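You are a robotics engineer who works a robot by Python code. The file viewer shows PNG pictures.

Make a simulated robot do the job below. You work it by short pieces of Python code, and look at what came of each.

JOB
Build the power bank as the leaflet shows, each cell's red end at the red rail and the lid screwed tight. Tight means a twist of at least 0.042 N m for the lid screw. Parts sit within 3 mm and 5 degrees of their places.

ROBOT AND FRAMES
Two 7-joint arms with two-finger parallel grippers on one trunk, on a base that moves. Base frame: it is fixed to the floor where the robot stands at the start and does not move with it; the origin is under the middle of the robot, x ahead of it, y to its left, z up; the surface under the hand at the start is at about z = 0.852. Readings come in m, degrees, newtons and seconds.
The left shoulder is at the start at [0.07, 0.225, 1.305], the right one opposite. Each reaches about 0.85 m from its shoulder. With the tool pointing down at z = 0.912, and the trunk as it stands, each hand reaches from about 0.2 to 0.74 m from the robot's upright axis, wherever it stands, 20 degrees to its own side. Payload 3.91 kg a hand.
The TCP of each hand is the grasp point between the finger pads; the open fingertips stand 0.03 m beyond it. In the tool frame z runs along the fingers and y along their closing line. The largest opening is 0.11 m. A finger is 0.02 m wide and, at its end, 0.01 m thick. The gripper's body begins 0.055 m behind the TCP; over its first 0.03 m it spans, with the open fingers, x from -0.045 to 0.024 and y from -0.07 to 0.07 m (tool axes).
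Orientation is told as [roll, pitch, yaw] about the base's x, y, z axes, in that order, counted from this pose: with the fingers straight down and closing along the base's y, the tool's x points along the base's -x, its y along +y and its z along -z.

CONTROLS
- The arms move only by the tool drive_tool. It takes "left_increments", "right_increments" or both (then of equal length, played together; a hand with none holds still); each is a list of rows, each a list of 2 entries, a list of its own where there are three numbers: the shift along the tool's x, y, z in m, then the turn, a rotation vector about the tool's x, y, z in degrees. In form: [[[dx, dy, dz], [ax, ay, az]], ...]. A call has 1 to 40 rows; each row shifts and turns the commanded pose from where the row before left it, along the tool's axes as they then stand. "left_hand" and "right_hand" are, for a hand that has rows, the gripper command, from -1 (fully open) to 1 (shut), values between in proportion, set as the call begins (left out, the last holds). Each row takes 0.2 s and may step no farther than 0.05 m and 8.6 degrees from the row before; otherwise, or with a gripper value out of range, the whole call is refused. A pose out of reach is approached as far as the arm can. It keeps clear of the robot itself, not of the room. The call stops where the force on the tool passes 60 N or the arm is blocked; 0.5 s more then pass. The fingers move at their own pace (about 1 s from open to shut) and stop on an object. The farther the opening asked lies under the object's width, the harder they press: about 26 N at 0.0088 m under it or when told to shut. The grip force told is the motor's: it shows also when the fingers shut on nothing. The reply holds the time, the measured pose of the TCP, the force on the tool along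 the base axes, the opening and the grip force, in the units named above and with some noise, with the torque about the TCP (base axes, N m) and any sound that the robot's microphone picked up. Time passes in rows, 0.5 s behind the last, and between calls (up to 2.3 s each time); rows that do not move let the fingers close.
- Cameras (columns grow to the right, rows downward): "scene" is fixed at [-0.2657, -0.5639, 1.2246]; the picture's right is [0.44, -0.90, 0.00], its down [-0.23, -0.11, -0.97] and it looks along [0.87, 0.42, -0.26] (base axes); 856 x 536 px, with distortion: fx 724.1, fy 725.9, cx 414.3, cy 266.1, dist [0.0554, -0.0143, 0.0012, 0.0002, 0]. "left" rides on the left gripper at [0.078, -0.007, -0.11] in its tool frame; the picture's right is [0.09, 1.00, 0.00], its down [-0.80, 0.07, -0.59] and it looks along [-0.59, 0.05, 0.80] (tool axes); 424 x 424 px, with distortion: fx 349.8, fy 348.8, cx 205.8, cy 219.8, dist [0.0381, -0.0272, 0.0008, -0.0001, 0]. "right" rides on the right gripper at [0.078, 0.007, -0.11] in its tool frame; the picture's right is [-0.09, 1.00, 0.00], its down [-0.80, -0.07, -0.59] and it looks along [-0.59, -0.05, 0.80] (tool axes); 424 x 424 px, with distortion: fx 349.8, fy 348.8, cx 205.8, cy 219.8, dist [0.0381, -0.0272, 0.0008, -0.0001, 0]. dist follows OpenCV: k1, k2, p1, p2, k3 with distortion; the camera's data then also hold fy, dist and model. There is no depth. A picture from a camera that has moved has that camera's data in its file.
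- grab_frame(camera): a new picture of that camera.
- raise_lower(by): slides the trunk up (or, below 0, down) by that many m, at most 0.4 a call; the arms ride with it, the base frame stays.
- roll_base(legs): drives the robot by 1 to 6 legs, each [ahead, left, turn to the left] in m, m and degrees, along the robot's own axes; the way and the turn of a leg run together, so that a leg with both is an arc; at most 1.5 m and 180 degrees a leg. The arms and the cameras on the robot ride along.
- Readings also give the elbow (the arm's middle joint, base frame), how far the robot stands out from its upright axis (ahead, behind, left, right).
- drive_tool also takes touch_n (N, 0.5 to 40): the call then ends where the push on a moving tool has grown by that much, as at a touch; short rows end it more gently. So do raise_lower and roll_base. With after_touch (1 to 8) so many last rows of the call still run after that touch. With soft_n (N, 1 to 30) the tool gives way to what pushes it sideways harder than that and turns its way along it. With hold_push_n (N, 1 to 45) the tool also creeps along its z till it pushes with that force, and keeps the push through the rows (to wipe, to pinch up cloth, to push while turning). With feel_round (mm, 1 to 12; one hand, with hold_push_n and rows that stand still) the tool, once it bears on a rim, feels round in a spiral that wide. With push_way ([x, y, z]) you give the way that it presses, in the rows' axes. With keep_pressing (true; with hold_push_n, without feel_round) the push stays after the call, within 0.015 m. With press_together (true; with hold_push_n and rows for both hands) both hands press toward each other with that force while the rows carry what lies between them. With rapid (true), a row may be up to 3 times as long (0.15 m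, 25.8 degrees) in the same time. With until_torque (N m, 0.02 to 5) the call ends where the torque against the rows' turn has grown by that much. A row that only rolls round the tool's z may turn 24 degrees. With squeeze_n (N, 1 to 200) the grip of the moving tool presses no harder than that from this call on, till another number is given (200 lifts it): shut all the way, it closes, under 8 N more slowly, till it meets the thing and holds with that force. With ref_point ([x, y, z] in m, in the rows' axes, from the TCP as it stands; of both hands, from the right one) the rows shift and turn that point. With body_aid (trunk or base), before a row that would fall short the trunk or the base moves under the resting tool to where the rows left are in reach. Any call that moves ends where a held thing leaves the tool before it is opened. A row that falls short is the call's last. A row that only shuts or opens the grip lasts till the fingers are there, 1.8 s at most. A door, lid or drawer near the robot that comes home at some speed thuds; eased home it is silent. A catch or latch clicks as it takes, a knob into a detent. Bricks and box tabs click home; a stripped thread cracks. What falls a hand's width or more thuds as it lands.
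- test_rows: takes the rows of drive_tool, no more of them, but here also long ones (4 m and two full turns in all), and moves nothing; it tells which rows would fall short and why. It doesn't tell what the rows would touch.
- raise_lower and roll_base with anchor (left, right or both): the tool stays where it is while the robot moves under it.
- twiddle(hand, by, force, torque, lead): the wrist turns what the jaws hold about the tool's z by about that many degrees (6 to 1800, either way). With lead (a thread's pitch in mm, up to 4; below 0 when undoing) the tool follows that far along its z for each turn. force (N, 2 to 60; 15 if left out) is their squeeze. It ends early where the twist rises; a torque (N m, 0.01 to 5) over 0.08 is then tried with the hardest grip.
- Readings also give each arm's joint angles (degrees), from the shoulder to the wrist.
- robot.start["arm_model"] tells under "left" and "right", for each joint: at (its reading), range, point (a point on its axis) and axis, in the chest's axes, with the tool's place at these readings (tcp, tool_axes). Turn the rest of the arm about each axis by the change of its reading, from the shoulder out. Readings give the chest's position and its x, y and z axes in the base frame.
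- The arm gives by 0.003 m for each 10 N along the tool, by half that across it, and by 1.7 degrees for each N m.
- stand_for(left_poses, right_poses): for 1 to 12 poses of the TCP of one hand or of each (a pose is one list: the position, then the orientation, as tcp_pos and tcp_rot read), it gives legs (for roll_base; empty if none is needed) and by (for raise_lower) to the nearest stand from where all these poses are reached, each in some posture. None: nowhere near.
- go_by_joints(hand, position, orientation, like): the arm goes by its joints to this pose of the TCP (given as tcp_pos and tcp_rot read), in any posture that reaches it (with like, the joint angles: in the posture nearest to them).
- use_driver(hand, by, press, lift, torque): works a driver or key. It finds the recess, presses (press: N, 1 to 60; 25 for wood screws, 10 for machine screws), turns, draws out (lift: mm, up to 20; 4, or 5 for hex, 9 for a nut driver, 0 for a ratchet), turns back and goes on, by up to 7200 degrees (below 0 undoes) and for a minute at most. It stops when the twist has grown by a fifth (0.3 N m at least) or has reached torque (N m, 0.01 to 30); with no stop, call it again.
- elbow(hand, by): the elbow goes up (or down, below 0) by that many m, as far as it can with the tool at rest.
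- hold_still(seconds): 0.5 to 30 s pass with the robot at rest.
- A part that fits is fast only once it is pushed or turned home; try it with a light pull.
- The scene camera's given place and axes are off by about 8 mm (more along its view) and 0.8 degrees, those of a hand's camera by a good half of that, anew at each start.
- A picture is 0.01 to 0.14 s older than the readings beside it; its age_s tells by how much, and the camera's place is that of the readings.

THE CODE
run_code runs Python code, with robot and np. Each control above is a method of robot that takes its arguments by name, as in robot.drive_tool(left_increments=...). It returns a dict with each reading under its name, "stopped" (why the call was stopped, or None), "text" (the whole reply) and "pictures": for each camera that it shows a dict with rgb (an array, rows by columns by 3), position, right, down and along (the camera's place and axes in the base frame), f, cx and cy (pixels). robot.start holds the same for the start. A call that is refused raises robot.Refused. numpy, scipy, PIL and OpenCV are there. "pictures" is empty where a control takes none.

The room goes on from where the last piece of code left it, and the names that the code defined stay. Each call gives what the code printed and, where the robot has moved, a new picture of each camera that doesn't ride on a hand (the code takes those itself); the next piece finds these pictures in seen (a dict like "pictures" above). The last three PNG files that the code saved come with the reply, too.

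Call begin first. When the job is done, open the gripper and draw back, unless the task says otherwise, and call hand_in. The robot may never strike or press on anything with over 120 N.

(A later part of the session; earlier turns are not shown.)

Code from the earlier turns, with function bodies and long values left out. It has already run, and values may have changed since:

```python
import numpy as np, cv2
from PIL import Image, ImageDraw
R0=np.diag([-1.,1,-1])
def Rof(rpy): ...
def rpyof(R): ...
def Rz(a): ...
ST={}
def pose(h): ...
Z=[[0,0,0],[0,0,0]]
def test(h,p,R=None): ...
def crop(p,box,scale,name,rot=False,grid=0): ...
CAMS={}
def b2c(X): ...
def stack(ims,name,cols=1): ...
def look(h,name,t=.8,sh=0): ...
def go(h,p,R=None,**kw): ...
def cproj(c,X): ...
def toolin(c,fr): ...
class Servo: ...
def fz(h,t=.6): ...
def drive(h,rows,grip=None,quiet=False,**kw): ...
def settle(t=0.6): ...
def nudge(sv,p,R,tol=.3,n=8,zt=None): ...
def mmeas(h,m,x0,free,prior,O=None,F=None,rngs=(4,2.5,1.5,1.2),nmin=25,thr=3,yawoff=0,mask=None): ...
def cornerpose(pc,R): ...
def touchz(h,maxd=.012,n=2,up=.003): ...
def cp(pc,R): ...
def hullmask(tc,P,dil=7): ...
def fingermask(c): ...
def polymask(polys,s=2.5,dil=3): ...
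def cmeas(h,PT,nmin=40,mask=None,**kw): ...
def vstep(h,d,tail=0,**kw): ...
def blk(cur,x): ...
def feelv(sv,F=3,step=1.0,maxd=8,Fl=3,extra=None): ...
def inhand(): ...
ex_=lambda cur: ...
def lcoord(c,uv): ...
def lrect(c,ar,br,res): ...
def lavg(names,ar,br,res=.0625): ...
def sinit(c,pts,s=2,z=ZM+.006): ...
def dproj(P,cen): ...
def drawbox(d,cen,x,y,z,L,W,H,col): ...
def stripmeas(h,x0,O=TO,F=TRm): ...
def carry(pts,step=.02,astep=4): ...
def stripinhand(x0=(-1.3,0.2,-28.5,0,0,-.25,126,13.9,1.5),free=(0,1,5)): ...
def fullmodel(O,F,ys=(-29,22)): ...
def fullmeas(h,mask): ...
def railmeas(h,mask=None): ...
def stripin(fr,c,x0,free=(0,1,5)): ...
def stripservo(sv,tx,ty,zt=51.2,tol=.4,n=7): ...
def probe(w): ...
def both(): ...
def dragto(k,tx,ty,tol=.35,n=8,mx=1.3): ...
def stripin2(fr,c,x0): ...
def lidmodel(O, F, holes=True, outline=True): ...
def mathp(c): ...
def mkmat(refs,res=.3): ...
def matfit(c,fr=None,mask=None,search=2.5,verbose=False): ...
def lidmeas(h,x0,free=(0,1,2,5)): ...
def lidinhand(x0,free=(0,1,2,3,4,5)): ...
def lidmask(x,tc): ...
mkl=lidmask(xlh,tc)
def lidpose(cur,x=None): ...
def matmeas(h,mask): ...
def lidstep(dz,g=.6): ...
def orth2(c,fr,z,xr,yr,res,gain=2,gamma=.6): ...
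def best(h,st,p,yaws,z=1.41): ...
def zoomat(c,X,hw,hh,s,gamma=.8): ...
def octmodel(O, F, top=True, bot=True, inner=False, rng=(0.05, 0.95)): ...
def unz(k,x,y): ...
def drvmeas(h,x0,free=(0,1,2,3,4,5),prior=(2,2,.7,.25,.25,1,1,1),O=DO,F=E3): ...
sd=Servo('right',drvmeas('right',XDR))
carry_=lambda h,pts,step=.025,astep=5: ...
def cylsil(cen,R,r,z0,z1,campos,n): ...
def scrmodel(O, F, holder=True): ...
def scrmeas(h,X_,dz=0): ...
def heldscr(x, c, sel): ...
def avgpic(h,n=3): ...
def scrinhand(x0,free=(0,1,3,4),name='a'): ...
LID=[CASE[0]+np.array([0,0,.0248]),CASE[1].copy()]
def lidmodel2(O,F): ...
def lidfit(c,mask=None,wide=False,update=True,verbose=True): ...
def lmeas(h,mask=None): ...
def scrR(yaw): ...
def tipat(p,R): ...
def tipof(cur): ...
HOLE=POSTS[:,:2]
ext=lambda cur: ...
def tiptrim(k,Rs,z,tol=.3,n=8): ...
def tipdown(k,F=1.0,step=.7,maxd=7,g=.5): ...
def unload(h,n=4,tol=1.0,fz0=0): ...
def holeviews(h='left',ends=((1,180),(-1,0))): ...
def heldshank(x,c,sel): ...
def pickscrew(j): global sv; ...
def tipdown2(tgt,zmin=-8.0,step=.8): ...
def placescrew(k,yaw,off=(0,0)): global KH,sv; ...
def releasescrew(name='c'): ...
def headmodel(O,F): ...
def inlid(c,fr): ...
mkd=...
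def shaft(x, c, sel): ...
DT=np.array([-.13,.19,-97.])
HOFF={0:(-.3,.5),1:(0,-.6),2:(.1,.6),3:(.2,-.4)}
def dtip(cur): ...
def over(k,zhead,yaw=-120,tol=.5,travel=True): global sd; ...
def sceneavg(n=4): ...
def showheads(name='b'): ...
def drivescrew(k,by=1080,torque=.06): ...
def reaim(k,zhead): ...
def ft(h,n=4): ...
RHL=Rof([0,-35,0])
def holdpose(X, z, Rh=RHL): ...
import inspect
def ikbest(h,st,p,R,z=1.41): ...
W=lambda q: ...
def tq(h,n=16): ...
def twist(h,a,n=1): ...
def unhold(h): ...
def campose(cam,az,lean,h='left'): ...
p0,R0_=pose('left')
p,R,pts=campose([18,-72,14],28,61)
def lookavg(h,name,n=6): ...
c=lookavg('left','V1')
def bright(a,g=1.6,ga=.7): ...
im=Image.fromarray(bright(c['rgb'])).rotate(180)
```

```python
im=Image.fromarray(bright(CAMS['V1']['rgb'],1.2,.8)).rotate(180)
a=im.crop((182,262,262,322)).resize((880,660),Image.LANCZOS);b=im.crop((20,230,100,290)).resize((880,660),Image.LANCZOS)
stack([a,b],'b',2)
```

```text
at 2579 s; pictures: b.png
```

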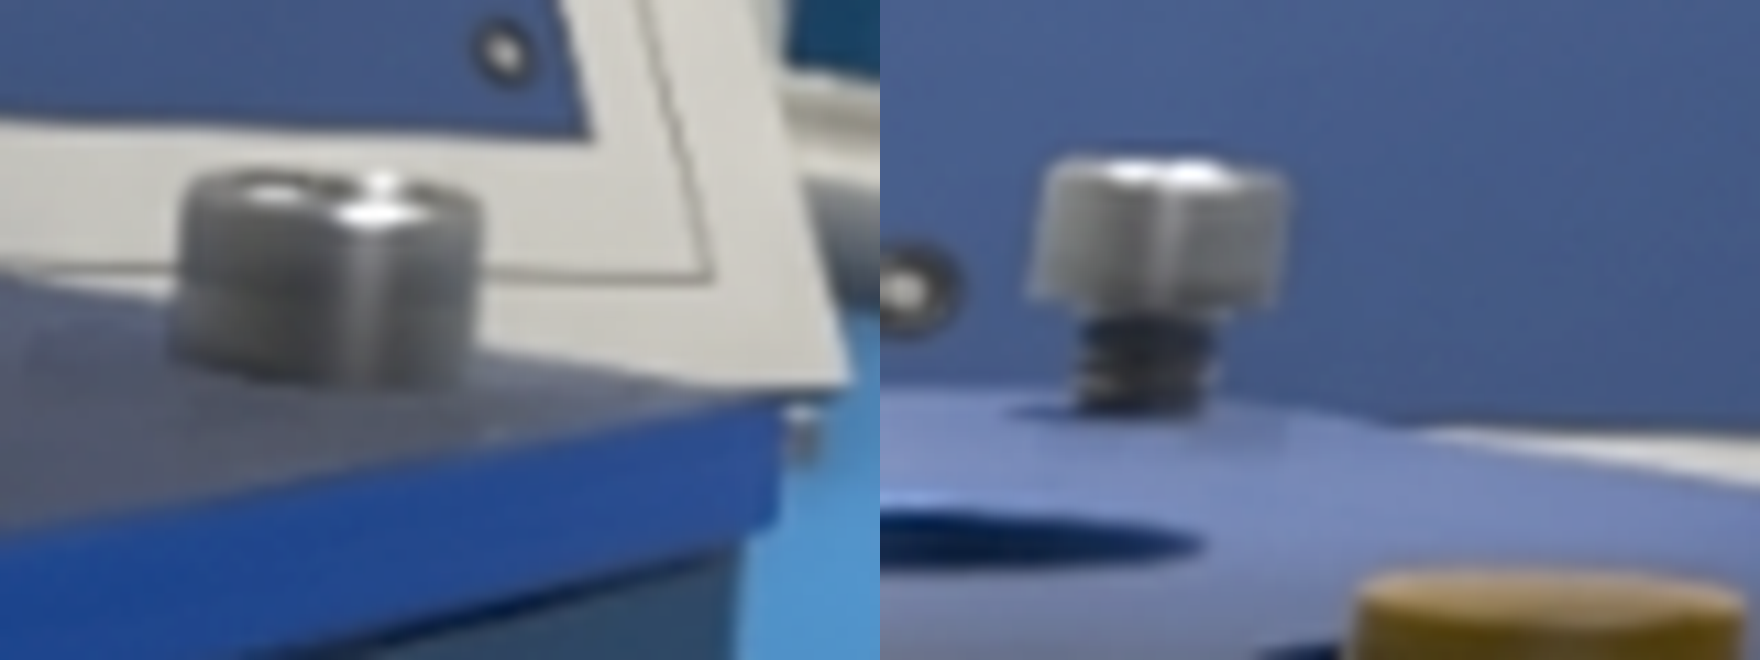

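```python
p0,R0_=pose('left')
go('left',p0+[0,0,.07],R0_,quiet=True,step=.015)
# look down on the heads: fingers beyond the case's +X end, camera above the lid
p,R,pts=campose([48,-28,100],0,12);print(pts)
```

```text
{'cam': array([ 48., -28., 100.]), 'tipL': array([144., -49., -23.]), 'tipR': array([144.,   7., -23.]), 'bodyL': array([112., -91.,  57.]), 'bodyR': array([112.,  49.,  57.])}
at 2581 s; pictures: scene
```

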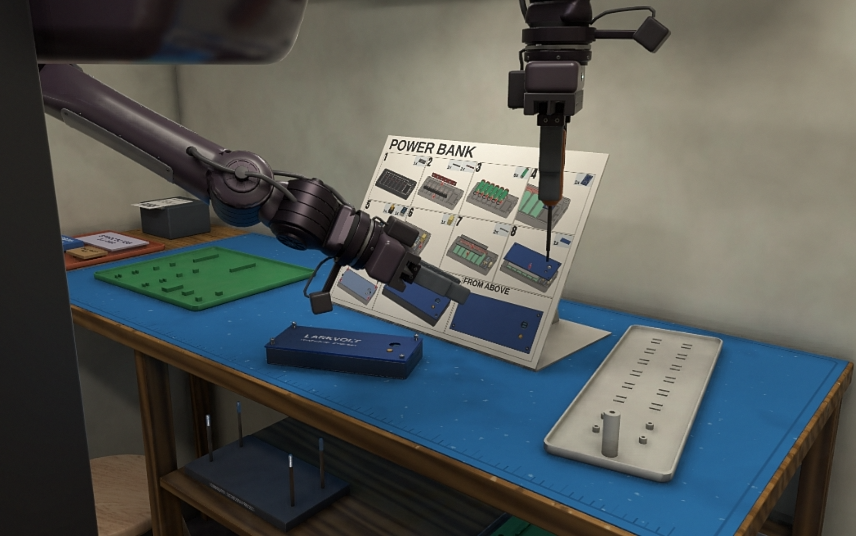

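```python
p,R,pts=campose([40,-8,114],0,12);print(pts)
go('left',p+[0,0,.06],R,quiet=True,step=.02,astep=4)
go('left',p,R,quiet=True,step=.012)
c=lookavg('left','V2');print(ST['left_mean force'])
Image.fromarray(c['rgb']).resize((848,848),Image.BICUBIC).save('l0.png')
fr=lidfit(c,wide=True)
stack([zoomat(c,fr[0]+fr[1]@np.r_[HOLE[k],z]/1000,20,20,20) for k,z in((1,4),(3,6.8))],'b',2)
```

```text
{'cam': array([ 40.,  -8., 114.]), 'tipL': array([136., -29.,  -9.]), 'tipR': array([136.,  27.,  -9.]), 'bodyL': array([104., -71.,  71.]), 'bodyR': array([104.,  69.,  71.])}
[0.08, 0.12, 0.27]
  lid [ 1.   2.5 24.7] n 93 med 0.19
at 2586 s; pictures: scene, l0.png, b.png
```

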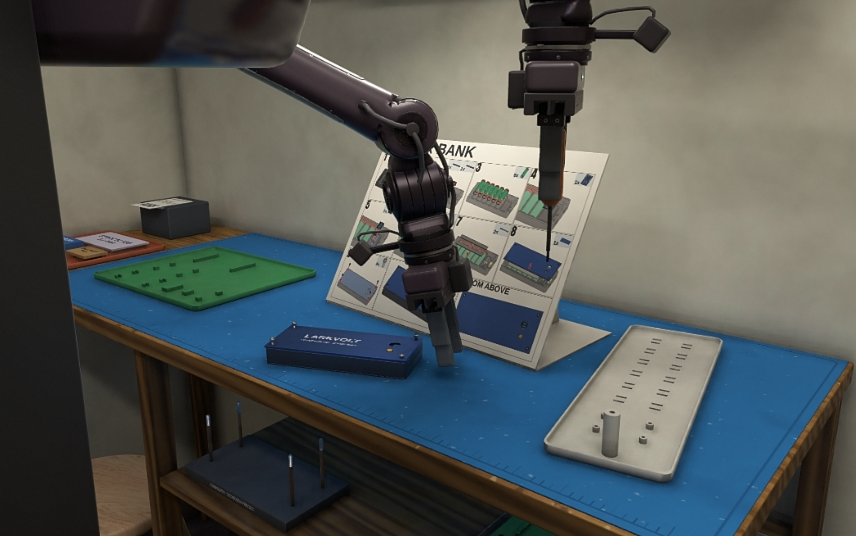

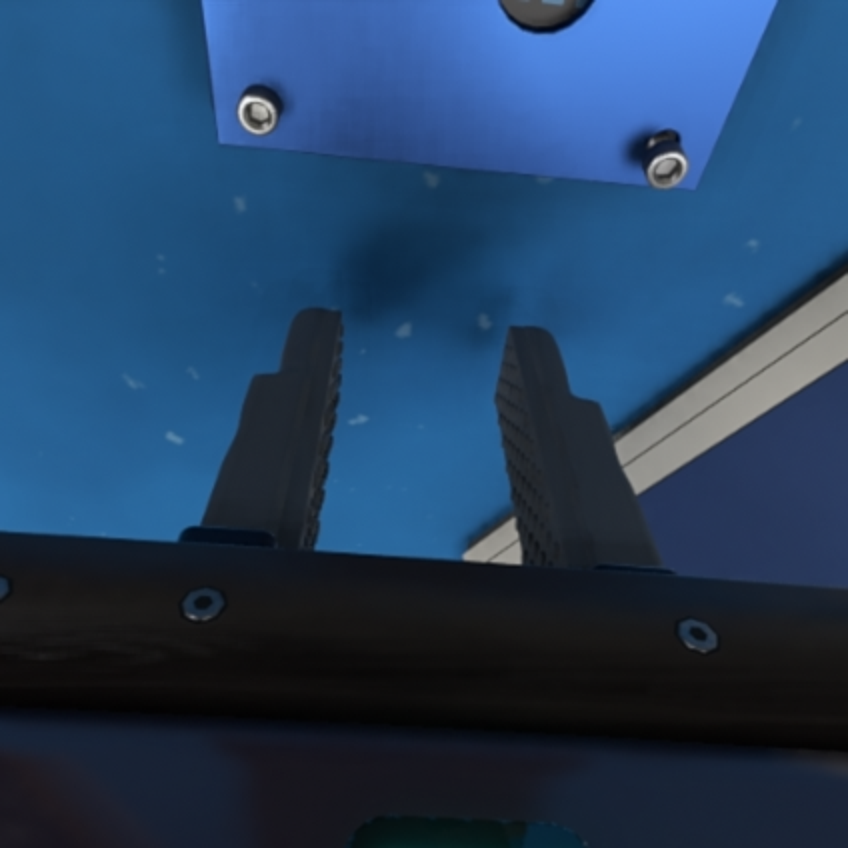

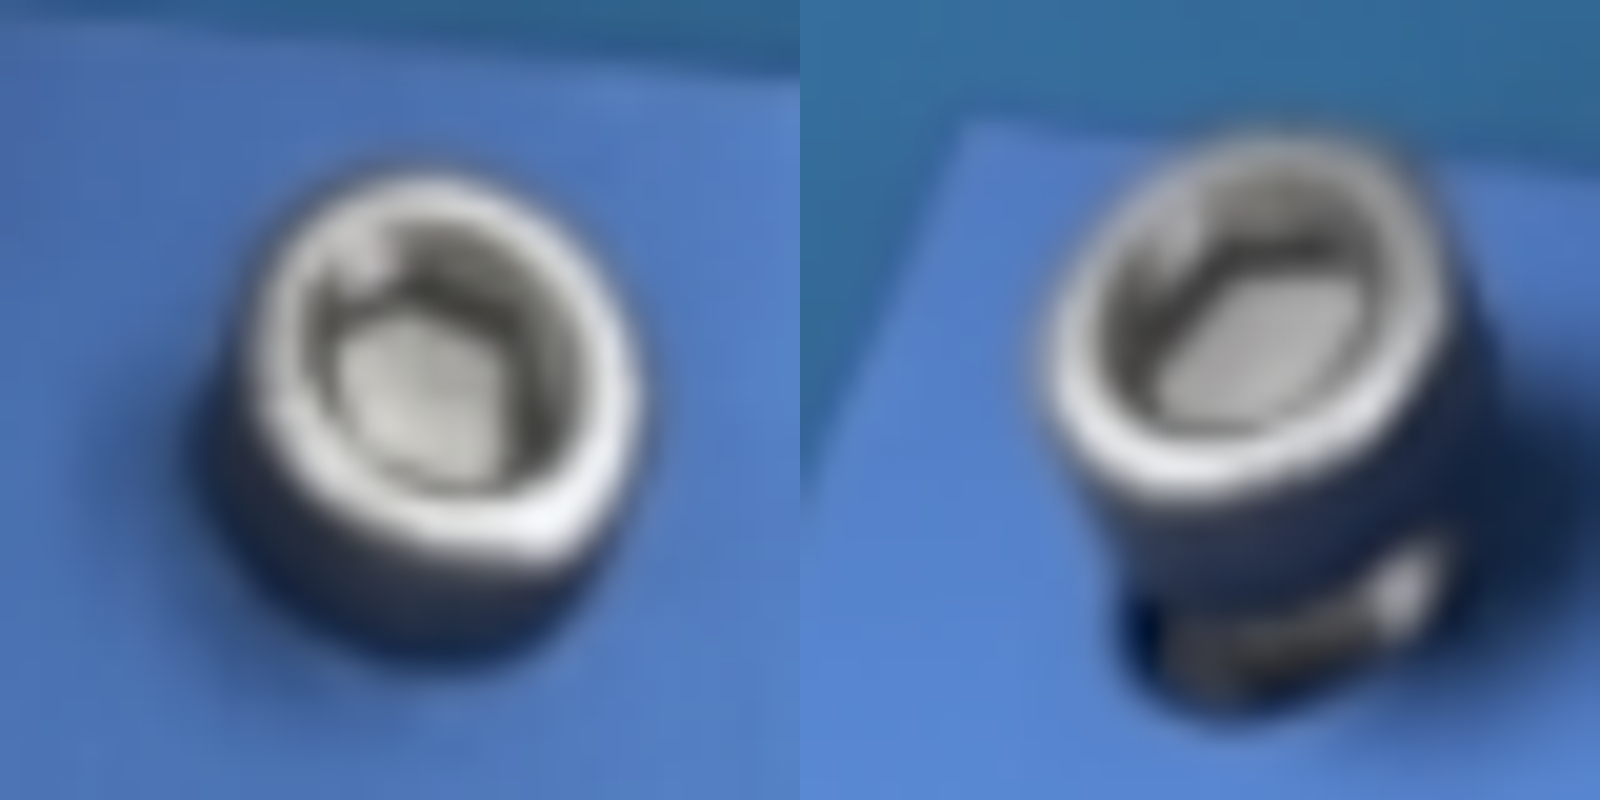

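```python
from scipy.ndimage import map_coordinates
from scipy.optimize import minimize
import cv2
def samp(c,fr,P):
    X=fr[0]+(np.asarray(P,float).reshape(-1,3)@fr[1].T)/1000;u=cproj(c,X)
    g=c['rgb'].astype(float).mean(2);return map_coordinates(g,[u[:,1],u[:,0]],order=3,mode='nearest')
def sockfit(c,fr,k,zf,plot=True):
    ctr=HOLE[k]+HOFF[k];s=np.arange(-5,5,.025);xx,yy=np.meshgrid(ctr[0]+s,ctr[1]-s)
    I=samp(c,fr,np.c_[xx.ravel(),yy.ravel(),np.full(xx.size,zf)]).reshape(xx.shape)
    return I
ims=[]
for k,zf in((1,1.8),(3,4.6)):
    I=sockfit(CAMS['V2'],fr,k,zf);ims.append(Image.fromarray(np.clip(I*1.2,0,255).astype(np.uint8)).convert('RGB').resize((800,800)))
stack(ims,'b',2)
```

```text
at 2586 s; pictures: b.png
```

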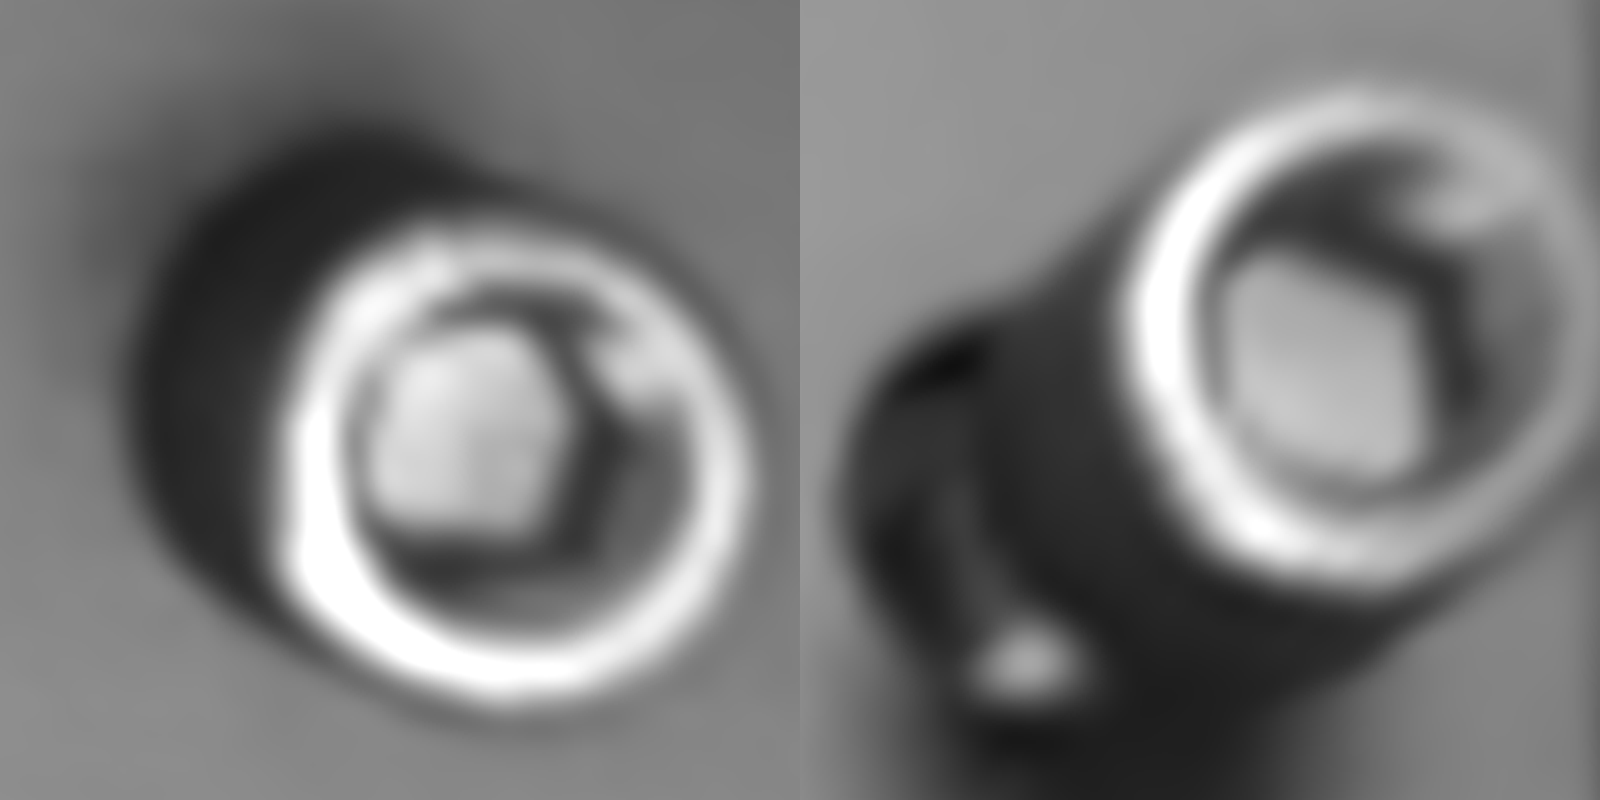

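```python
def hold(h,X,Fz=26,Rh=None):
    Rh=RHL if Rh is None else Rh;sg=1 if h=='left' else -1
    p,R=holdpose(X,35,Rh);go(h,p,R,quiet=True,step=.02,astep=5)
    p,R=holdpose(X,4,Rh);go(h,p,R,quiet=True,step=.012)
    Rt=pose(h)[1]
    drive(h,[[(Rt.T@np.array([0,0,-.001])).tolist(),[0,0,0]]]*9,touch_n=2,quiet=True)
    f=fz(h,.5);aX=LID[1][:,0]*sg
    for i in range(18):
        d=np.array([0,0,-1.2 if f[2]<Fz-2 else 0])+((aX*.2*(f[2]<Fz-2)+np.r_[f[:2],0]*.22) if f[2]>1 else 0)
        vstep(h,d);f=fz(h,.5)
        if f[2]>Fz-2 and np.hypot(*f[:2])<2: break
    print('hold',i,f.round(1),ST[h+'_tcp_pos'])
p0,R0_=pose('left')
go('left',p0+[0,0,.07],R0_,quiet=True,step=.015)
hold('left',12,27)
```

```text
left p=[ 0.4899 -0.0943  0.9078] rot=[0.0, -35.1, -80.1] F=[-0.7, 0.4, -0.5] T=[0.0, -0.05, 0.02] open=0.0356 gf=0.1 j=[64.9, 25.0, -107.7, 74.4, -30.5, 9.1, 47.6] STOP:stopped in row 4 (left hand): the force on the tool changed by as much as was asked; the commanded pose now lies on the row's line, as far along as the tool got
hold 12 [ 0.1  0.4 25.5] [0.4926, -0.0949, 0.9073]
at 2604 s; pictures: scene
```

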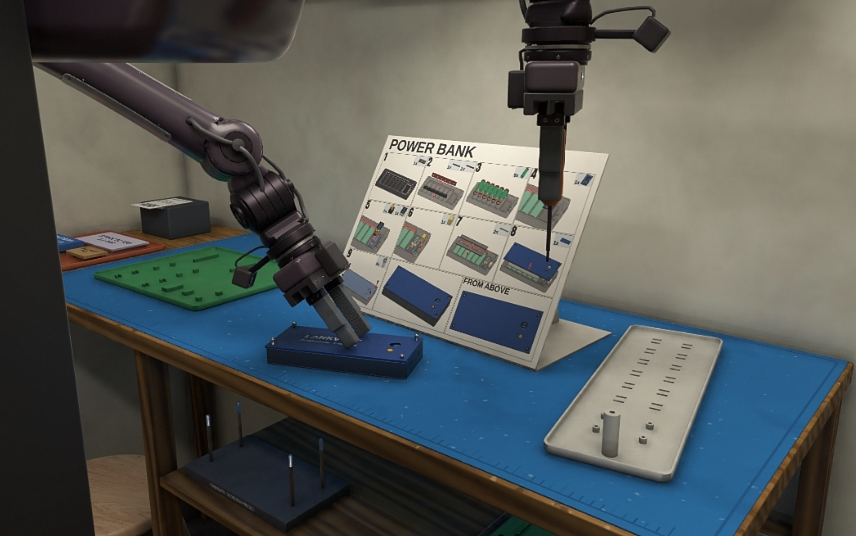

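```python
Rd=Rof([0,0,-120])
go('right',W(np.r_[HOLE[1]+[15,0],102+70]),LID[1]@Rd,quiet=True,step=.02,astep=6)
over(1,3.6,yaw=-120)
print(ST['left_mean force'])
c=CAMS['K1']
Image.fromarray(c['rgb']).resize((848,848),Image.BICUBIC).save('r0.png')
```

```text
lid [ 1.9  2.7 24.7] n 206 med 0.13 F [-0.19, 0.16, -0.55] seen [ 87.82 -34.21 120.49] [   0.06    0.44 -119.98] est [ 87.82 -34.21 120.49] [   0.06    0.44 -119.98]
  lid [ 1.4  2.  24.3] n 173 med 0.15 F [0.31, 0.17, -0.56] seen [ 89.28 -32.38 105.85] [   0.2    -0.36 -119.89] est [ 89.25 -32.74 105.73] [   0.1    -0.18 -119.95]
  lid [ 1.4  2.  24.3] n 172 med 0.15 F [0.06, -0.03, -0.37] seen [ 89.31 -32.41 105.83] [   0.19   -0.35 -119.91] est [ 89.25 -32.87 105.68] [   0.06   -0.12 -119.97]
  lid [ 0.9  1.7 24.4] n 170 med 0.13 F [-0.03, -0.05, -0.38] seen [ 89.5  -33.07 105.34] [  -0.24    0.01 -119.96] est [ 89.29 -33.09 105.54] [  -0.06    0.   -119.99]
tip [-0.06  0.25  8.34] [91.2, 20.0, -124.7, 93.9, -55.4, -1.3, 12.7]
[-0.23, -0.49, 24.87]
at 2613 s; pictures: scene, r0.png
```

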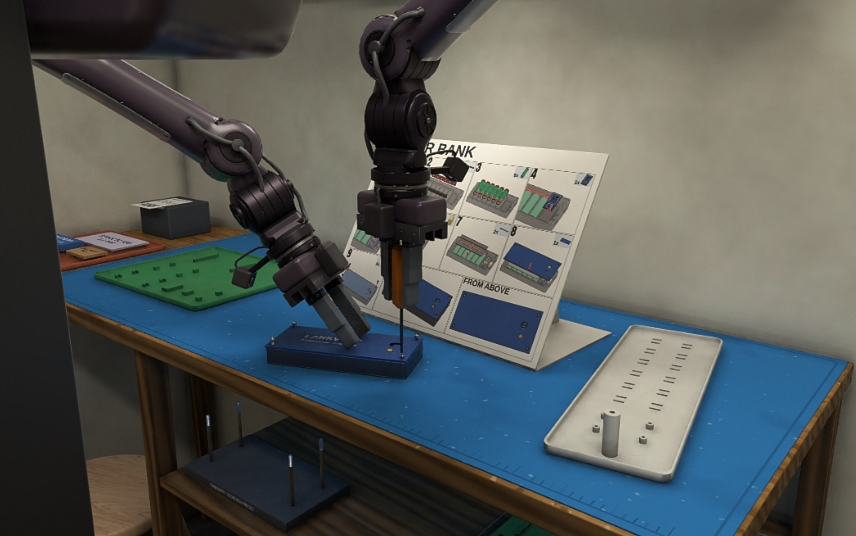

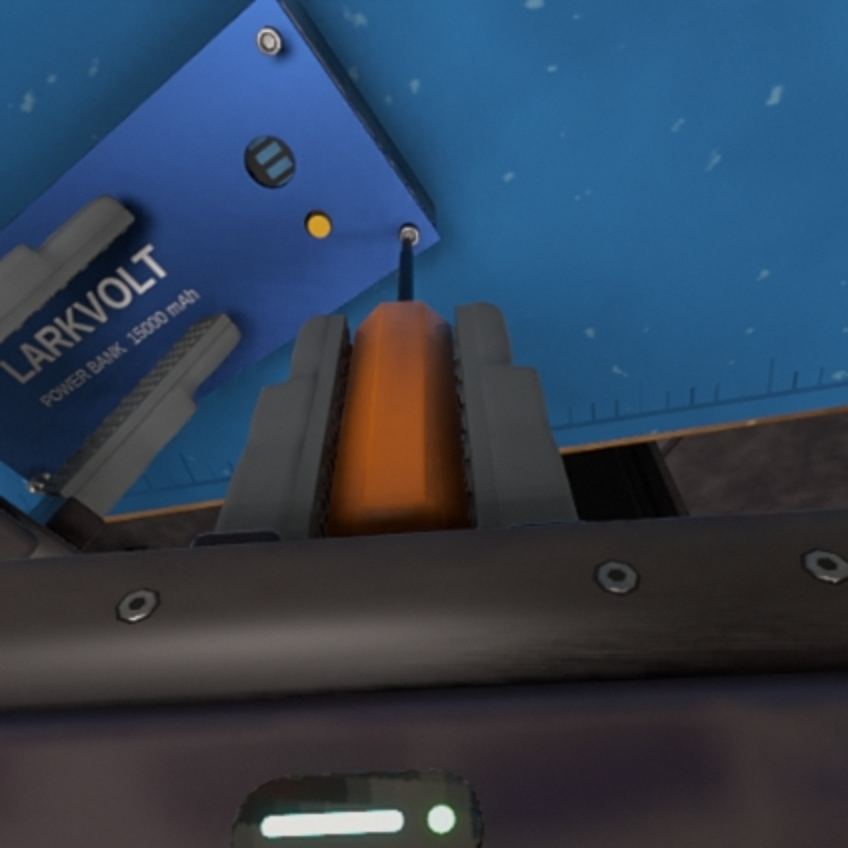

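```python
HOFF[1]=(0.45,-0.75)
def tipk(k): return lambda cur:(dtip(cur)-np.r_[HOLE[k]+HOFF[k],0]).round(2)
Rd=Rof([0,0,-120]);t=np.r_[HOLE[1]+HOFF[1],5.5]-Rd@R0@DT
sd.to(t,Rd);sd.see();nudge(sd,t,Rd,tol=.35);print(tipk(1)(sd.cur))
feelv(sd,F=2.,step=.8,maxd=5.6,Fl=3,extra=tipk(1))
```

```text
lid [ 1.7  2.  23.7] n 166 med 0.12 F [-0.12, -0.18, -0.49] seen [ 89.46 -32.79 102.12] [  -0.23    0.01 -119.93] est [ 89.63 -33.16 102.42] [  -0.05    0.   -119.99]
  lid [ 0.8  2.8 23.7] n 168 med 0.13 F [0.06, 0.04, -0.35] seen [ 89.74 -33.57 102.02] [  -0.27    0.01 -119.93] est [ 89.68 -33.31 102.4 ] [  -0.05    0.   -119.99]
[-0.31 -0.08  5.03]
  lid [ 0.8  2.9 23.7] n 165 med 0.16 F [0.19, -0.03, -0.43] d 0.8 [ 89.74 -33.53 102.04] [  -0.3    0.  -119.9] [-0.32 -0.04  5.04]
  lid [ 0.9  2.4 24.1] n 167 med 0.16 F [0.64, 0.04, -0.1] d 1.6 [ 89.96 -33.94 101.98] [  -0.3    0.1 -119.9] [-0.1  -0.3   4.98]
  lid [ 0.2  2.6 24.4] n 167 med 0.13 F [0.89, -0.28, 2.6] d 2.4000000000000004 [ 89.66 -33.48 101.78] [   0.    -0.  -120.4] [ 0.   -0.28  4.78]
at 2619 s; pictures: scene
```

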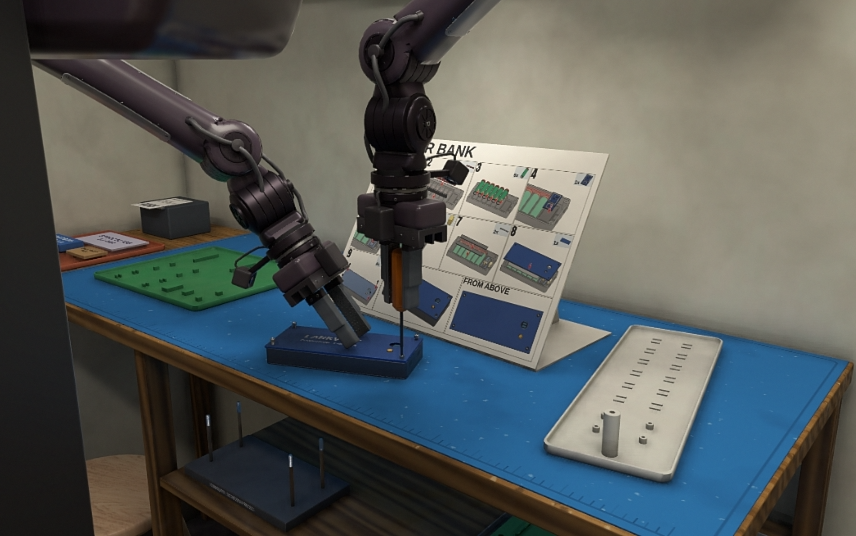

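```python
def tipsee(k,h='right'):
    c=look(h,'K1',.5);fr=lidfit(c,mask=mkd if h=='right' else mkl,verbose=False);cur=toolin(c,fr)
    print('tip',tipk(k)(cur),rpyof(cur[1]).round(1),'F',ST[h+'_mean force'],'z',ST[h+'_tcp_pos'][2],'lid',b2c(fr[0]).round(1));return cur
for i in range(4):
    r=drive('right',[[[0,0,0],[0,0,2]]]*5,hold_push_n=3.5,until_torque=.045,quiet=True);tipsee(1)
    if r['stopped']: break
c=CAMS['K1']
Image.fromarray(c['rgb']).crop((170,85,240,155)).resize((840,840),Image.BICUBIC).save('r0.png')
```

```text
tip [0.1  0.02 3.98] [  -0.2    0.1 -130.2] F [1.28, -0.12, 3.49] z 0.9775 lid [ 1.3  2.7 24.1]
tip [ 0.2  -0.05  3.11] [  -0.1   -0.  -140. ] F [1.39, 0.15, 1.5] z 0.9769 lid [ 1.1  1.9 24.9]
tip [ 0.25 -0.17  2.98] [  -0.1    0.3 -150.4] F [1.05, 0.0, 3.15] z 0.9758 lid [ 1.2  1.7 23.5]
tip [ 0.19 -0.19  3.12] [   0.     0.  -160.2] F [0.77, -0.01, 2.93] z 0.9764 lid [ 1.   2.2 24. ]
at 2627 s; pictures: scene, r0.png
```

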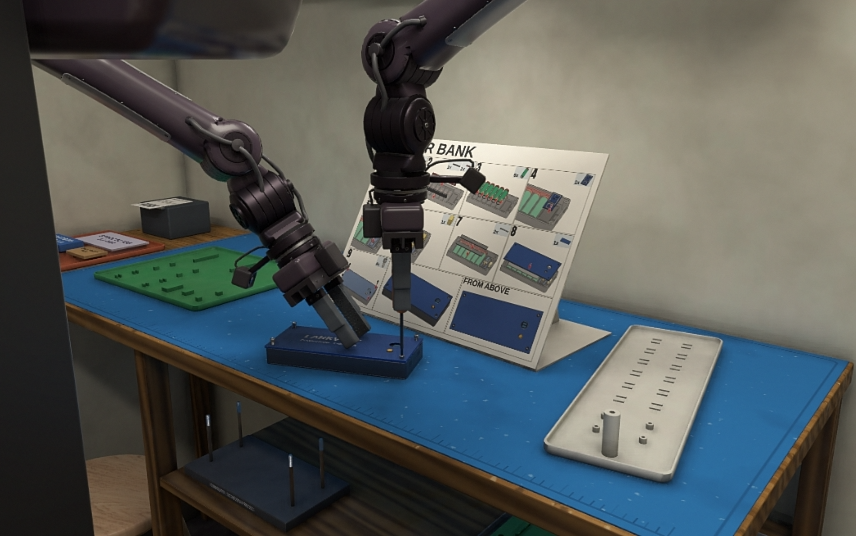

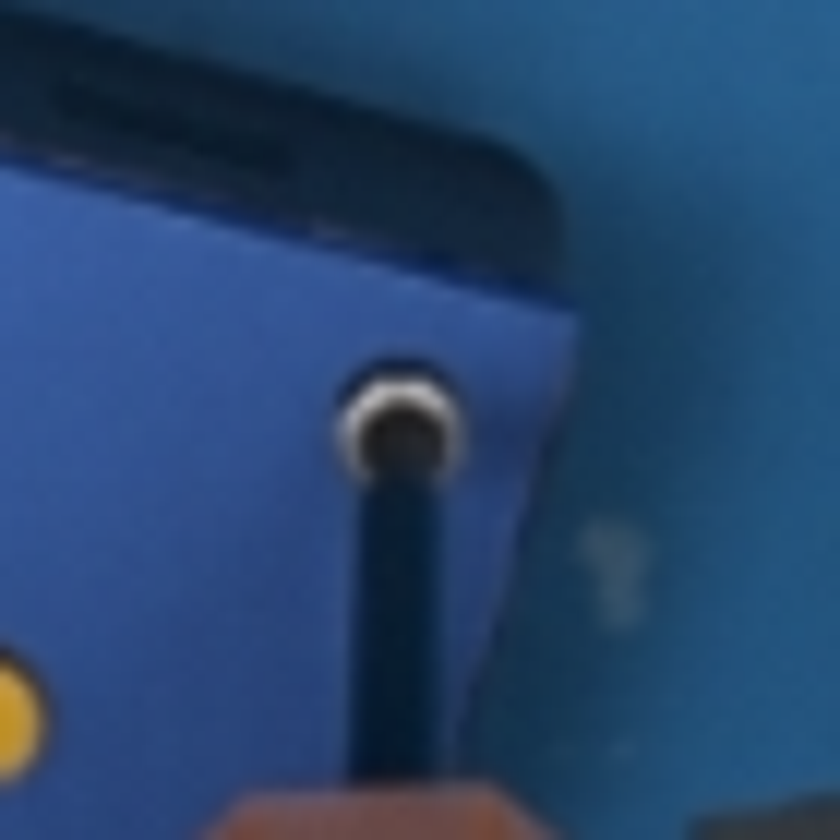

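```python
r=drive('right',[[[0,0,0],[0,0,1.5]]]*12,hold_push_n=6,until_torque=.045,quiet=True);print(r['right_wrist_torque'],r['stopped']);tipsee(1)
print(tq('right',8))
```

```text
right p=[ 0.473  -0.1852  0.9764] rot=[0.4, 0.0, 114.2] F=[-1.1, 0.6, 2.8] T=[-0.05, 0.09, 0.02] open=0.0231 gf=26.2 j=[83.8, 23.3, -114.9, 91.9, -62.9, -6.5, 53.8] STOP:stopped in row 6 (right hand): the torque grew by the amount asked; the commanded pose is now the measured one
[-0.05, 0.09, 0.02] stopped in row 6 (right hand): the torque grew by the amount asked; the commanded pose is now the measured one
tip [ 0.08 -0.22  2.89] [   0.1   -0.1 -165.7] F [-0.91, 0.11, 1.38] z 0.9765 lid [ 1.5  2.  24.8]
(array([-1.23,  0.07,  1.54]), array([0.001, 0.096, 0.016]), np.float64(0.006))
at 2634 s; pictures: scene
```

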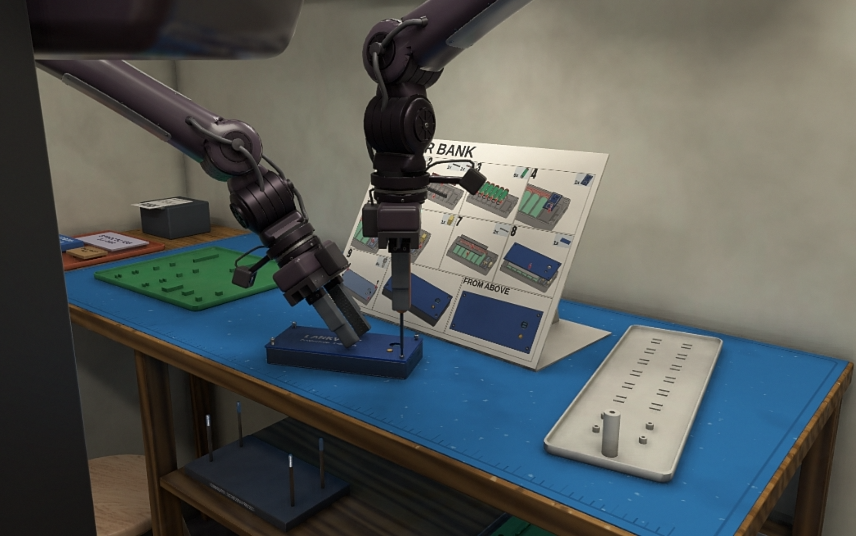

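```python
twist('right',-8,3);tipsee(1)
r=drive('right',[[[0,0,0],[0,0,1.5]]]*12,hold_push_n=6,until_torque=.06,quiet=True);print(r['right_wrist_torque'],r['stopped']);cur=tipsee(1)
def drawout(h,k,back=16):
    twist(h,-back,4)
    for i in range(8):
        f=fz(h,.5)
        if f[2]<-3.5:
            print('STUCK',f);vstep(h,[0,0,-1.0]);return False
        vstep(h,np.r_[np.clip(f[:2]*.15,-.25,.25),.9]);print(f.round(1),end=' ')
    f=fz(h,.5)
    if f[2]<-2.5: print('STUCK',f);return False
    vstep(h,[0,0,5]);tipsee(k,h);return True
if r['stopped']: print(drawout('right',1,16))
```

```text
tip [ 0.1  -0.1   3.11] [   0.5   -0.1 -158.1] F [-1.68, -0.59, 1.56] z 0.977 lid [ 1.5  2.3 24.5]
right p=[ 0.4744 -0.186   0.9765] rot=[0.7, -0.3, 113.4] F=[-1.5, -0.3, -1.7] T=[0.07, 0.06, 0.05] open=0.0231 gf=25.9 j=[83.2, 23.6, -114.1, 91.5, -63.4, -6.3, 53.9] STOP:stopped in row 7 (right hand): the torque grew by the amount asked; the commanded pose is now the measured one
[0.07, 0.06, 0.05] stopped in row 7 (right hand): the torque grew by the amount asked; the commanded pose is now the measured one
tip [ 0.09 -0.18  3.  ] [   0.6   -0.3 -166.8] F [-0.69, 0.03, -1.25] z 0.9765 lid [ 1.6  2.1 24.8]
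[-0.5  0.2  2.2] [-0.8  0.1 -0.8] [ 0.3 -0.3 -0.5] [-0.3  0.2 -0.6] [ 0.1  0.1 -0.1] [-0.4 -0.2  0.3] [-0.  -0.1 -0.6] [ 0.2 -0.6 -0.2] tip [ 0.17 -0.69 15.03] [   0.5   -0.3 -150.6] F [0.04, -0.11, -0.57] z 0.9885 lid [ 1.8  2.4 24.2]
True
at 2648 s; pictures: scene
```

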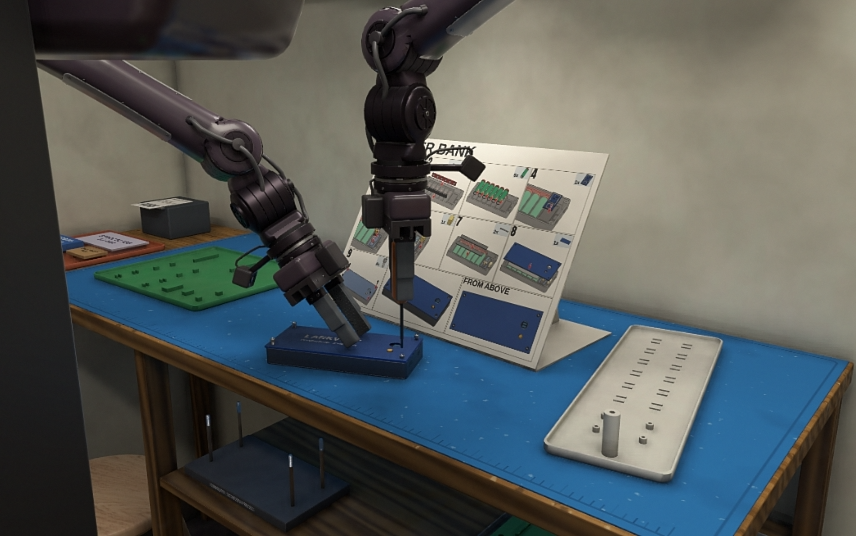

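```python
vstep('right',[0,0,12])
Rd=Rof([0,0,-114])
go('right',W(np.r_[HOLE[3],97+24]),LID[1]@Rd,quiet=True,step=.015,astep=6)
print(ST['right_joint angles'])
over(3,8.0,yaw=-114,travel=False,tol=.4)
c=CAMS['K1'];ims=[Image.fromarray(c['rgb']).resize((848,848),Image.BICUBIC)]
twist('right',-120,15);print(ST['right_joint angles'],ST['left_mean force'])
c=look('right','K1');ims.append(Image.fromarray(c['rgb']).resize((848,848),Image.BICUBIC));stack(ims,'b',2)
tipsee(3)
```

```text
[92.2, 16.3, -123.0, 80.9, -58.0, 6.8, -0.3]
  lid [ 1.4  2.3 24.3] n 144 med 0.25 F [0.16, 0.16, -0.58] seen [ 90.11  33.26 120.07] [  -0.03   -0.11 -114.06] est [ 90.11  33.26 120.07] [  -0.03   -0.11 -114.06]
  lid [ 2.1  1.9 24.2] n 125 med 0.13 F [0.22, -0.11, -0.43] seen [ 88.85  32.4  109.96] [   0.01   -0.12 -114.19] est [ 89.13  32.22 109.98] [   0.     -0.06 -114.1 ]
  lid [ 1.2  1.4 25.7] n 121 med 0.15 F [-0.37, -0.25, -0.58] seen [ 89.81  32.51 109.49] [  -0.07   -0.27 -113.6 ] est [ 89.55  32.19 109.83] [  -0.02   -0.09 -113.87]
  lid [ 1.7  2.  25.5] n 119 med 0.1 F [-0.12, -0.17, -0.22] seen [ 89.77  32.92 109.7 ] [  -0.05   -0.16 -113.74] est [ 89.51  32.26 109.92] [  -0.01   -0.04 -113.94]
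  lid [ 1.4  2.6 24.9] n 121 med 0.14 F [0.29, -0.15, -0.36] seen [ 90.14  32.56 109.93] [  -0.06   -0.19 -113.63] est [ 89.57  32.14 109.99] [  -0.01   -0.04 -113.93]
  lid [ 1.5  2.1 25. ] n 128 med 0.18 F [0.0, -0.03, -0.26] seen [ 90.02  30.85 110.15] [  -0.36    0.09 -114.1 ] est [ 89.54  31.8  110.03] [  -0.07    0.02 -114.02]
  lid [ 1.3  2.2 25.5] n 125 med 0.14 F [-0.06, 0.14, -0.2] seen [ 90.05  31.43 109.25] [  -0.34    0.13 -114.17] est [ 89.55  31.92 109.85] [  -0.07    0.03 -114.03]
  lid [ 0.3  1.9 24.9] n 122 med 0.16 F [-0.05, -0.04, -0.19] seen [ 88.89  31.23 110.34] [   0.14    0.38 -114.14] est [ 89.32  31.88 110.07] [   0.03    0.08 -114.03]
  lid [ 1.   2.1 24.8] n 123 med 0.16 F [0.42, 0.14, -0.39] seen [ 88.87  31.93 110.26] [   0.11    0.3  -114.07] est [ 89.31  32.02 110.05] [   0.02    0.06 -114.01]
  lid [ 1.   2.  24.8] n 122 med 0.09 F [0.08, 0.15, -0.33] seen [ 88.91  31.88 110.25] [   0.11    0.31 -114.2 ] est [ 89.32  32.01 110.05] [   0.02    0.06 -114.04]
tip [-0.13  0.24 13.25] [91.0, 15.7, -123.2, 80.3, -57.5, 5.5, -0.1]
[94.9, 13.2, -129.7, 81.1, -52.3, 10.1, -116.5] [0.15, 0.0, 0.34]
tip [-0.81  0.92 13.98] [-0.1  0.1  6.2] F [-0.18, 0.2, -0.45] z 0.9875 lid [ 1.5  1.4 24.2]
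at 2671 s; pictures: scene, b.png
```

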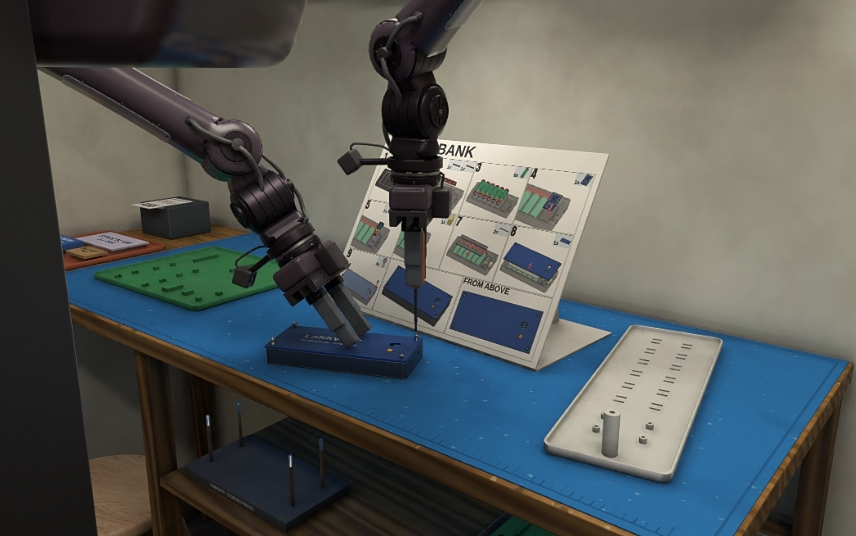

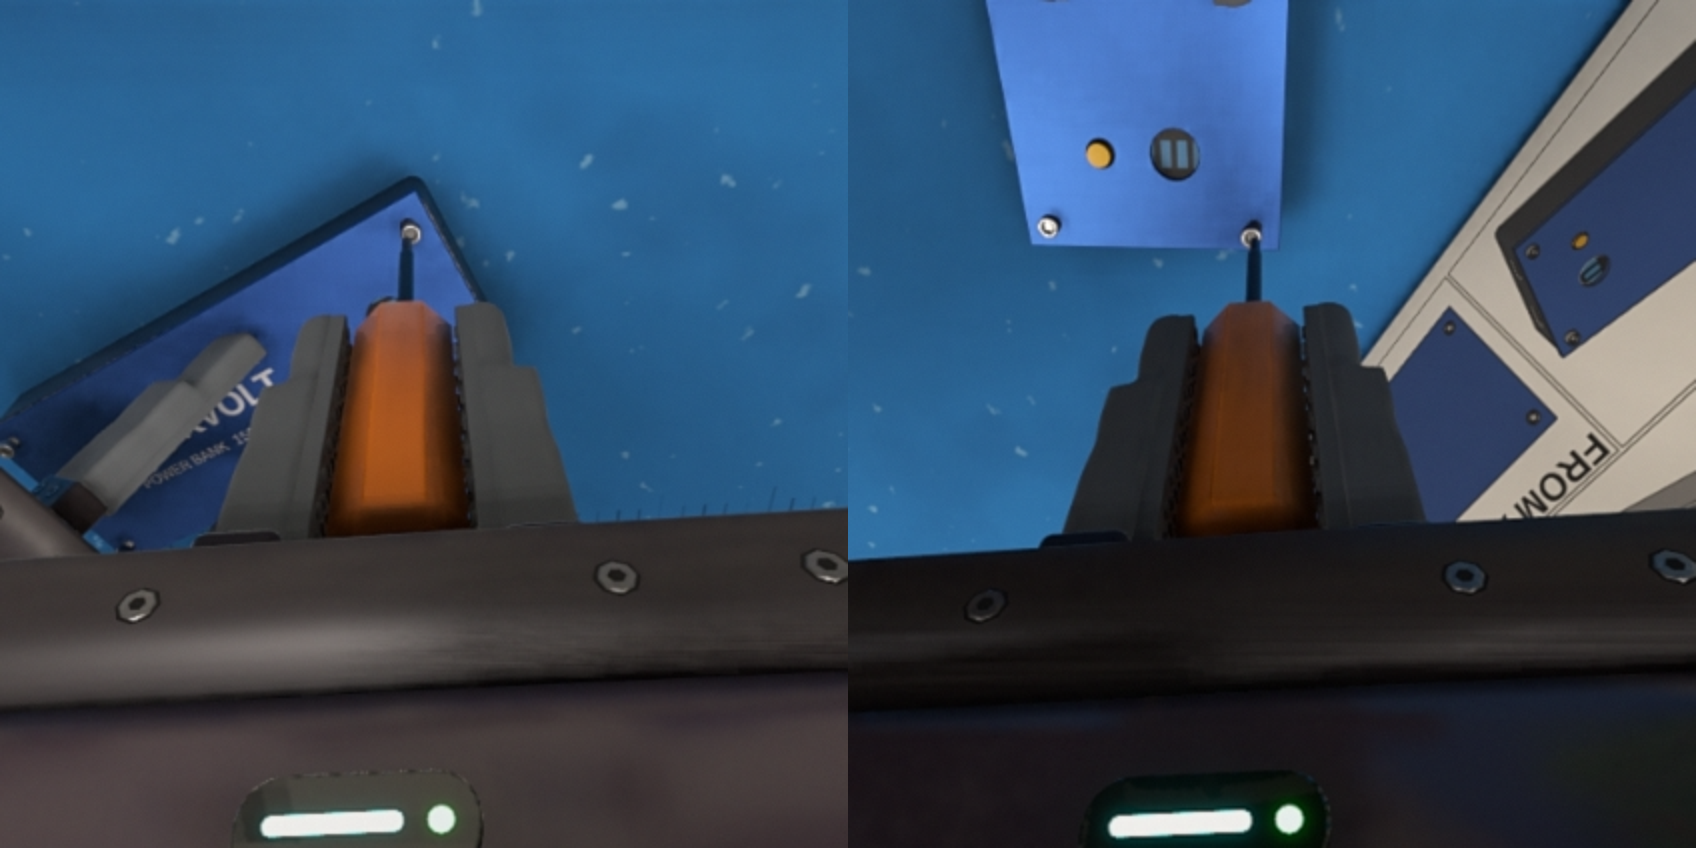

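```python
def keep(h,Fn=25,lean=.08):
    Rt=pose(h)[1];sg=1 if h=='left' else -1
    d=np.array([0,0,-1.])+LID[1][:,0]*lean*sg;d/=np.linalg.norm(d)
    drive(h,[Z]*6,hold_push_n=6,push_way=(Rt.T@d).tolist(),quiet=True)
    print(fz(h,.5).round(1),end=' ')
    r=drive(h,[Z]*14,hold_push_n=Fn,push_way=(Rt.T@d).tolist(),keep_pressing=True,quiet=True)
    print(fz(h,.5).round(1),ST[h+'_tcp_pos'])
print(ST['left_tcp_pos'])
keep('left')
tipsee(3);print(ST['left_mean force'])
```

```text
[0.4924, -0.093, 0.9084]
[-1.3  0.6  4.7] [-4.4  5.  25.8] [0.4934, -0.0929, 0.9064]
tip [-2.37 -0.89 14.41] [-0.  -0.1  6.3] F [-0.02, 0.07, -0.26] z 0.9881 lid [ 2.7  3.1 24. ]
[-5.02, 4.83, 25.4]
at 2677 s; pictures: scene
```

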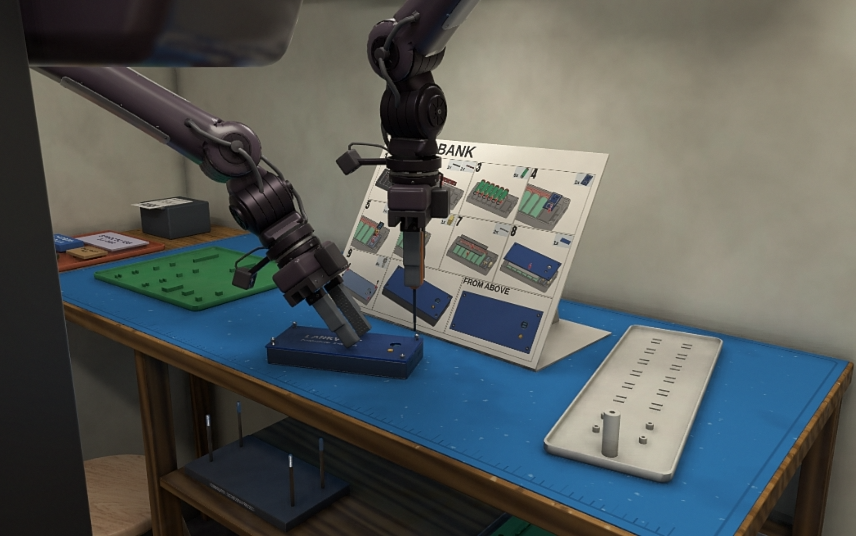

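```python
def relax(h,Fn=25,n=5,tol=1.3):
    for i in range(n):
        f=fz(h,.6);print(f.round(1),end=' ')
        if np.hypot(*f[:2])<tol and f[2]>Fn-4: break
        Rt=pose(h)[1];d=np.r_[np.clip(f[:2]*.28,-1.5,1.5),0]/1000
        drive(h,[[(Rt.T@d/2).tolist(),[0,0,0]]]*2+[Z]*4,hold_push_n=Fn,push_way=(Rt.T@np.array([0,0,-1.])).tolist(),keep_pressing=True,quiet=True)
    print()
relax('left');tipsee(3);settle(3);tipsee(3);print(ST['left_mean force'])
```

```text
[-4.6  4.8 25.4] [-3.7  2.4 26.2] [-1.2  1.6 24.9] [-1.2  1.5 25.2] [-0.2  0.8 24.6] 
tip [-1.96 -0.87 14.23] [-0.  -0.1  6.3] F [-0.18, -0.16, 0.27] z 0.9863 lid [ 2.7  3.  23.2]
tip [-1.99 -0.91 14.21] [-0.1 -0.1  6.3] F [0.02, -0.18, -0.47] z 0.9863 lid [ 2.7  3.  23.2]
[-1.03, 0.35, 24.59]
at 2690 s; pictures: scene
```

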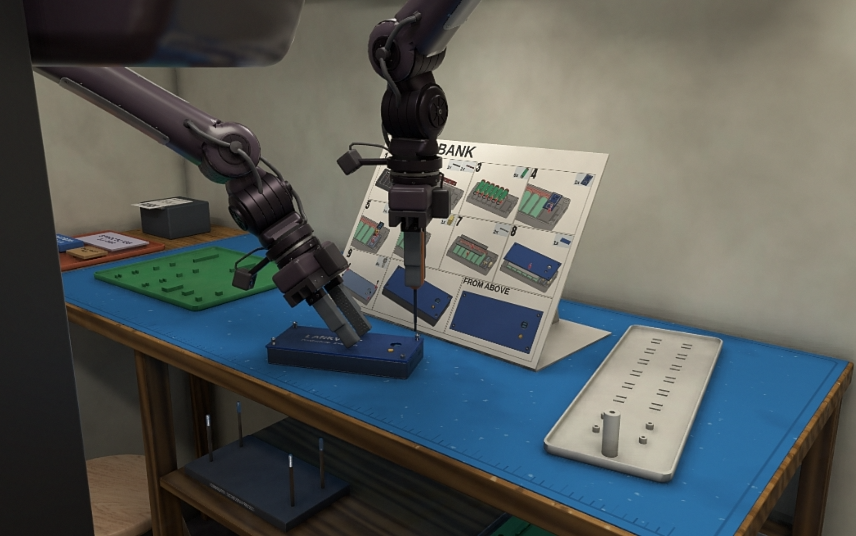

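```python
HOFF[3]=(1.1,-.6)
MK={'right':mkd};DTS={'right':DT}
def qmeas(h,k):
    def meas():
        c=look(h,'K1',.6);fr=lidfit(c,MK[h],verbose=False);return toolin(c,fr)
    return meas
import io,contextlib
def aim(h,k,yaw,ztip,tol=.35):
    global sd
    Rd=Rof([0,0,yaw]);t=np.r_[HOLE[k]+HOFF[k],ztip]-Rd@R0@DT
    with contextlib.redirect_stdout(io.StringIO()):
        sd=Servo(h,qmeas(h,k));sd.see();sd.to(t,Rd,step=5);sd.see();ok=nudge(sd,t,Rd,tol=tol,n=5)
    print('aim',tipk(k)(sd.cur),rpyof(sd.cur[1]).round(1),ok)
def land(h,k,F=2.2,maxd=7):
    for i in range(int(maxd/.8)):
        vstep(h,[0,0,-.8]);f=fz(h,.5)
        if f[2]>F: break
    return tipsee(k,h)
aim('right',3,6,10.)
c=CAMS['K1'];a=Image.fromarray(c['rgb']).crop((183,95,223,135)).resize((800,800),Image.BICUBIC)
cur=land('right',3)
c=CAMS['K1'];b=Image.fromarray(c['rgb']).crop((183,95,223,135)).resize((800,800),Image.BICUBIC);stack([a,b],'b',2)
```

```text
aim [ 0.3   0.23 10.11] [ 0.  -0.1  5.9] True
tip [-0.54  0.26  6.82] [0.1 0.2 5.9] F [-1.02, 0.62, 2.58] z 0.9791 lid [ 3.2  2.8 23.7]
at 2700 s; pictures: scene, b.png
```

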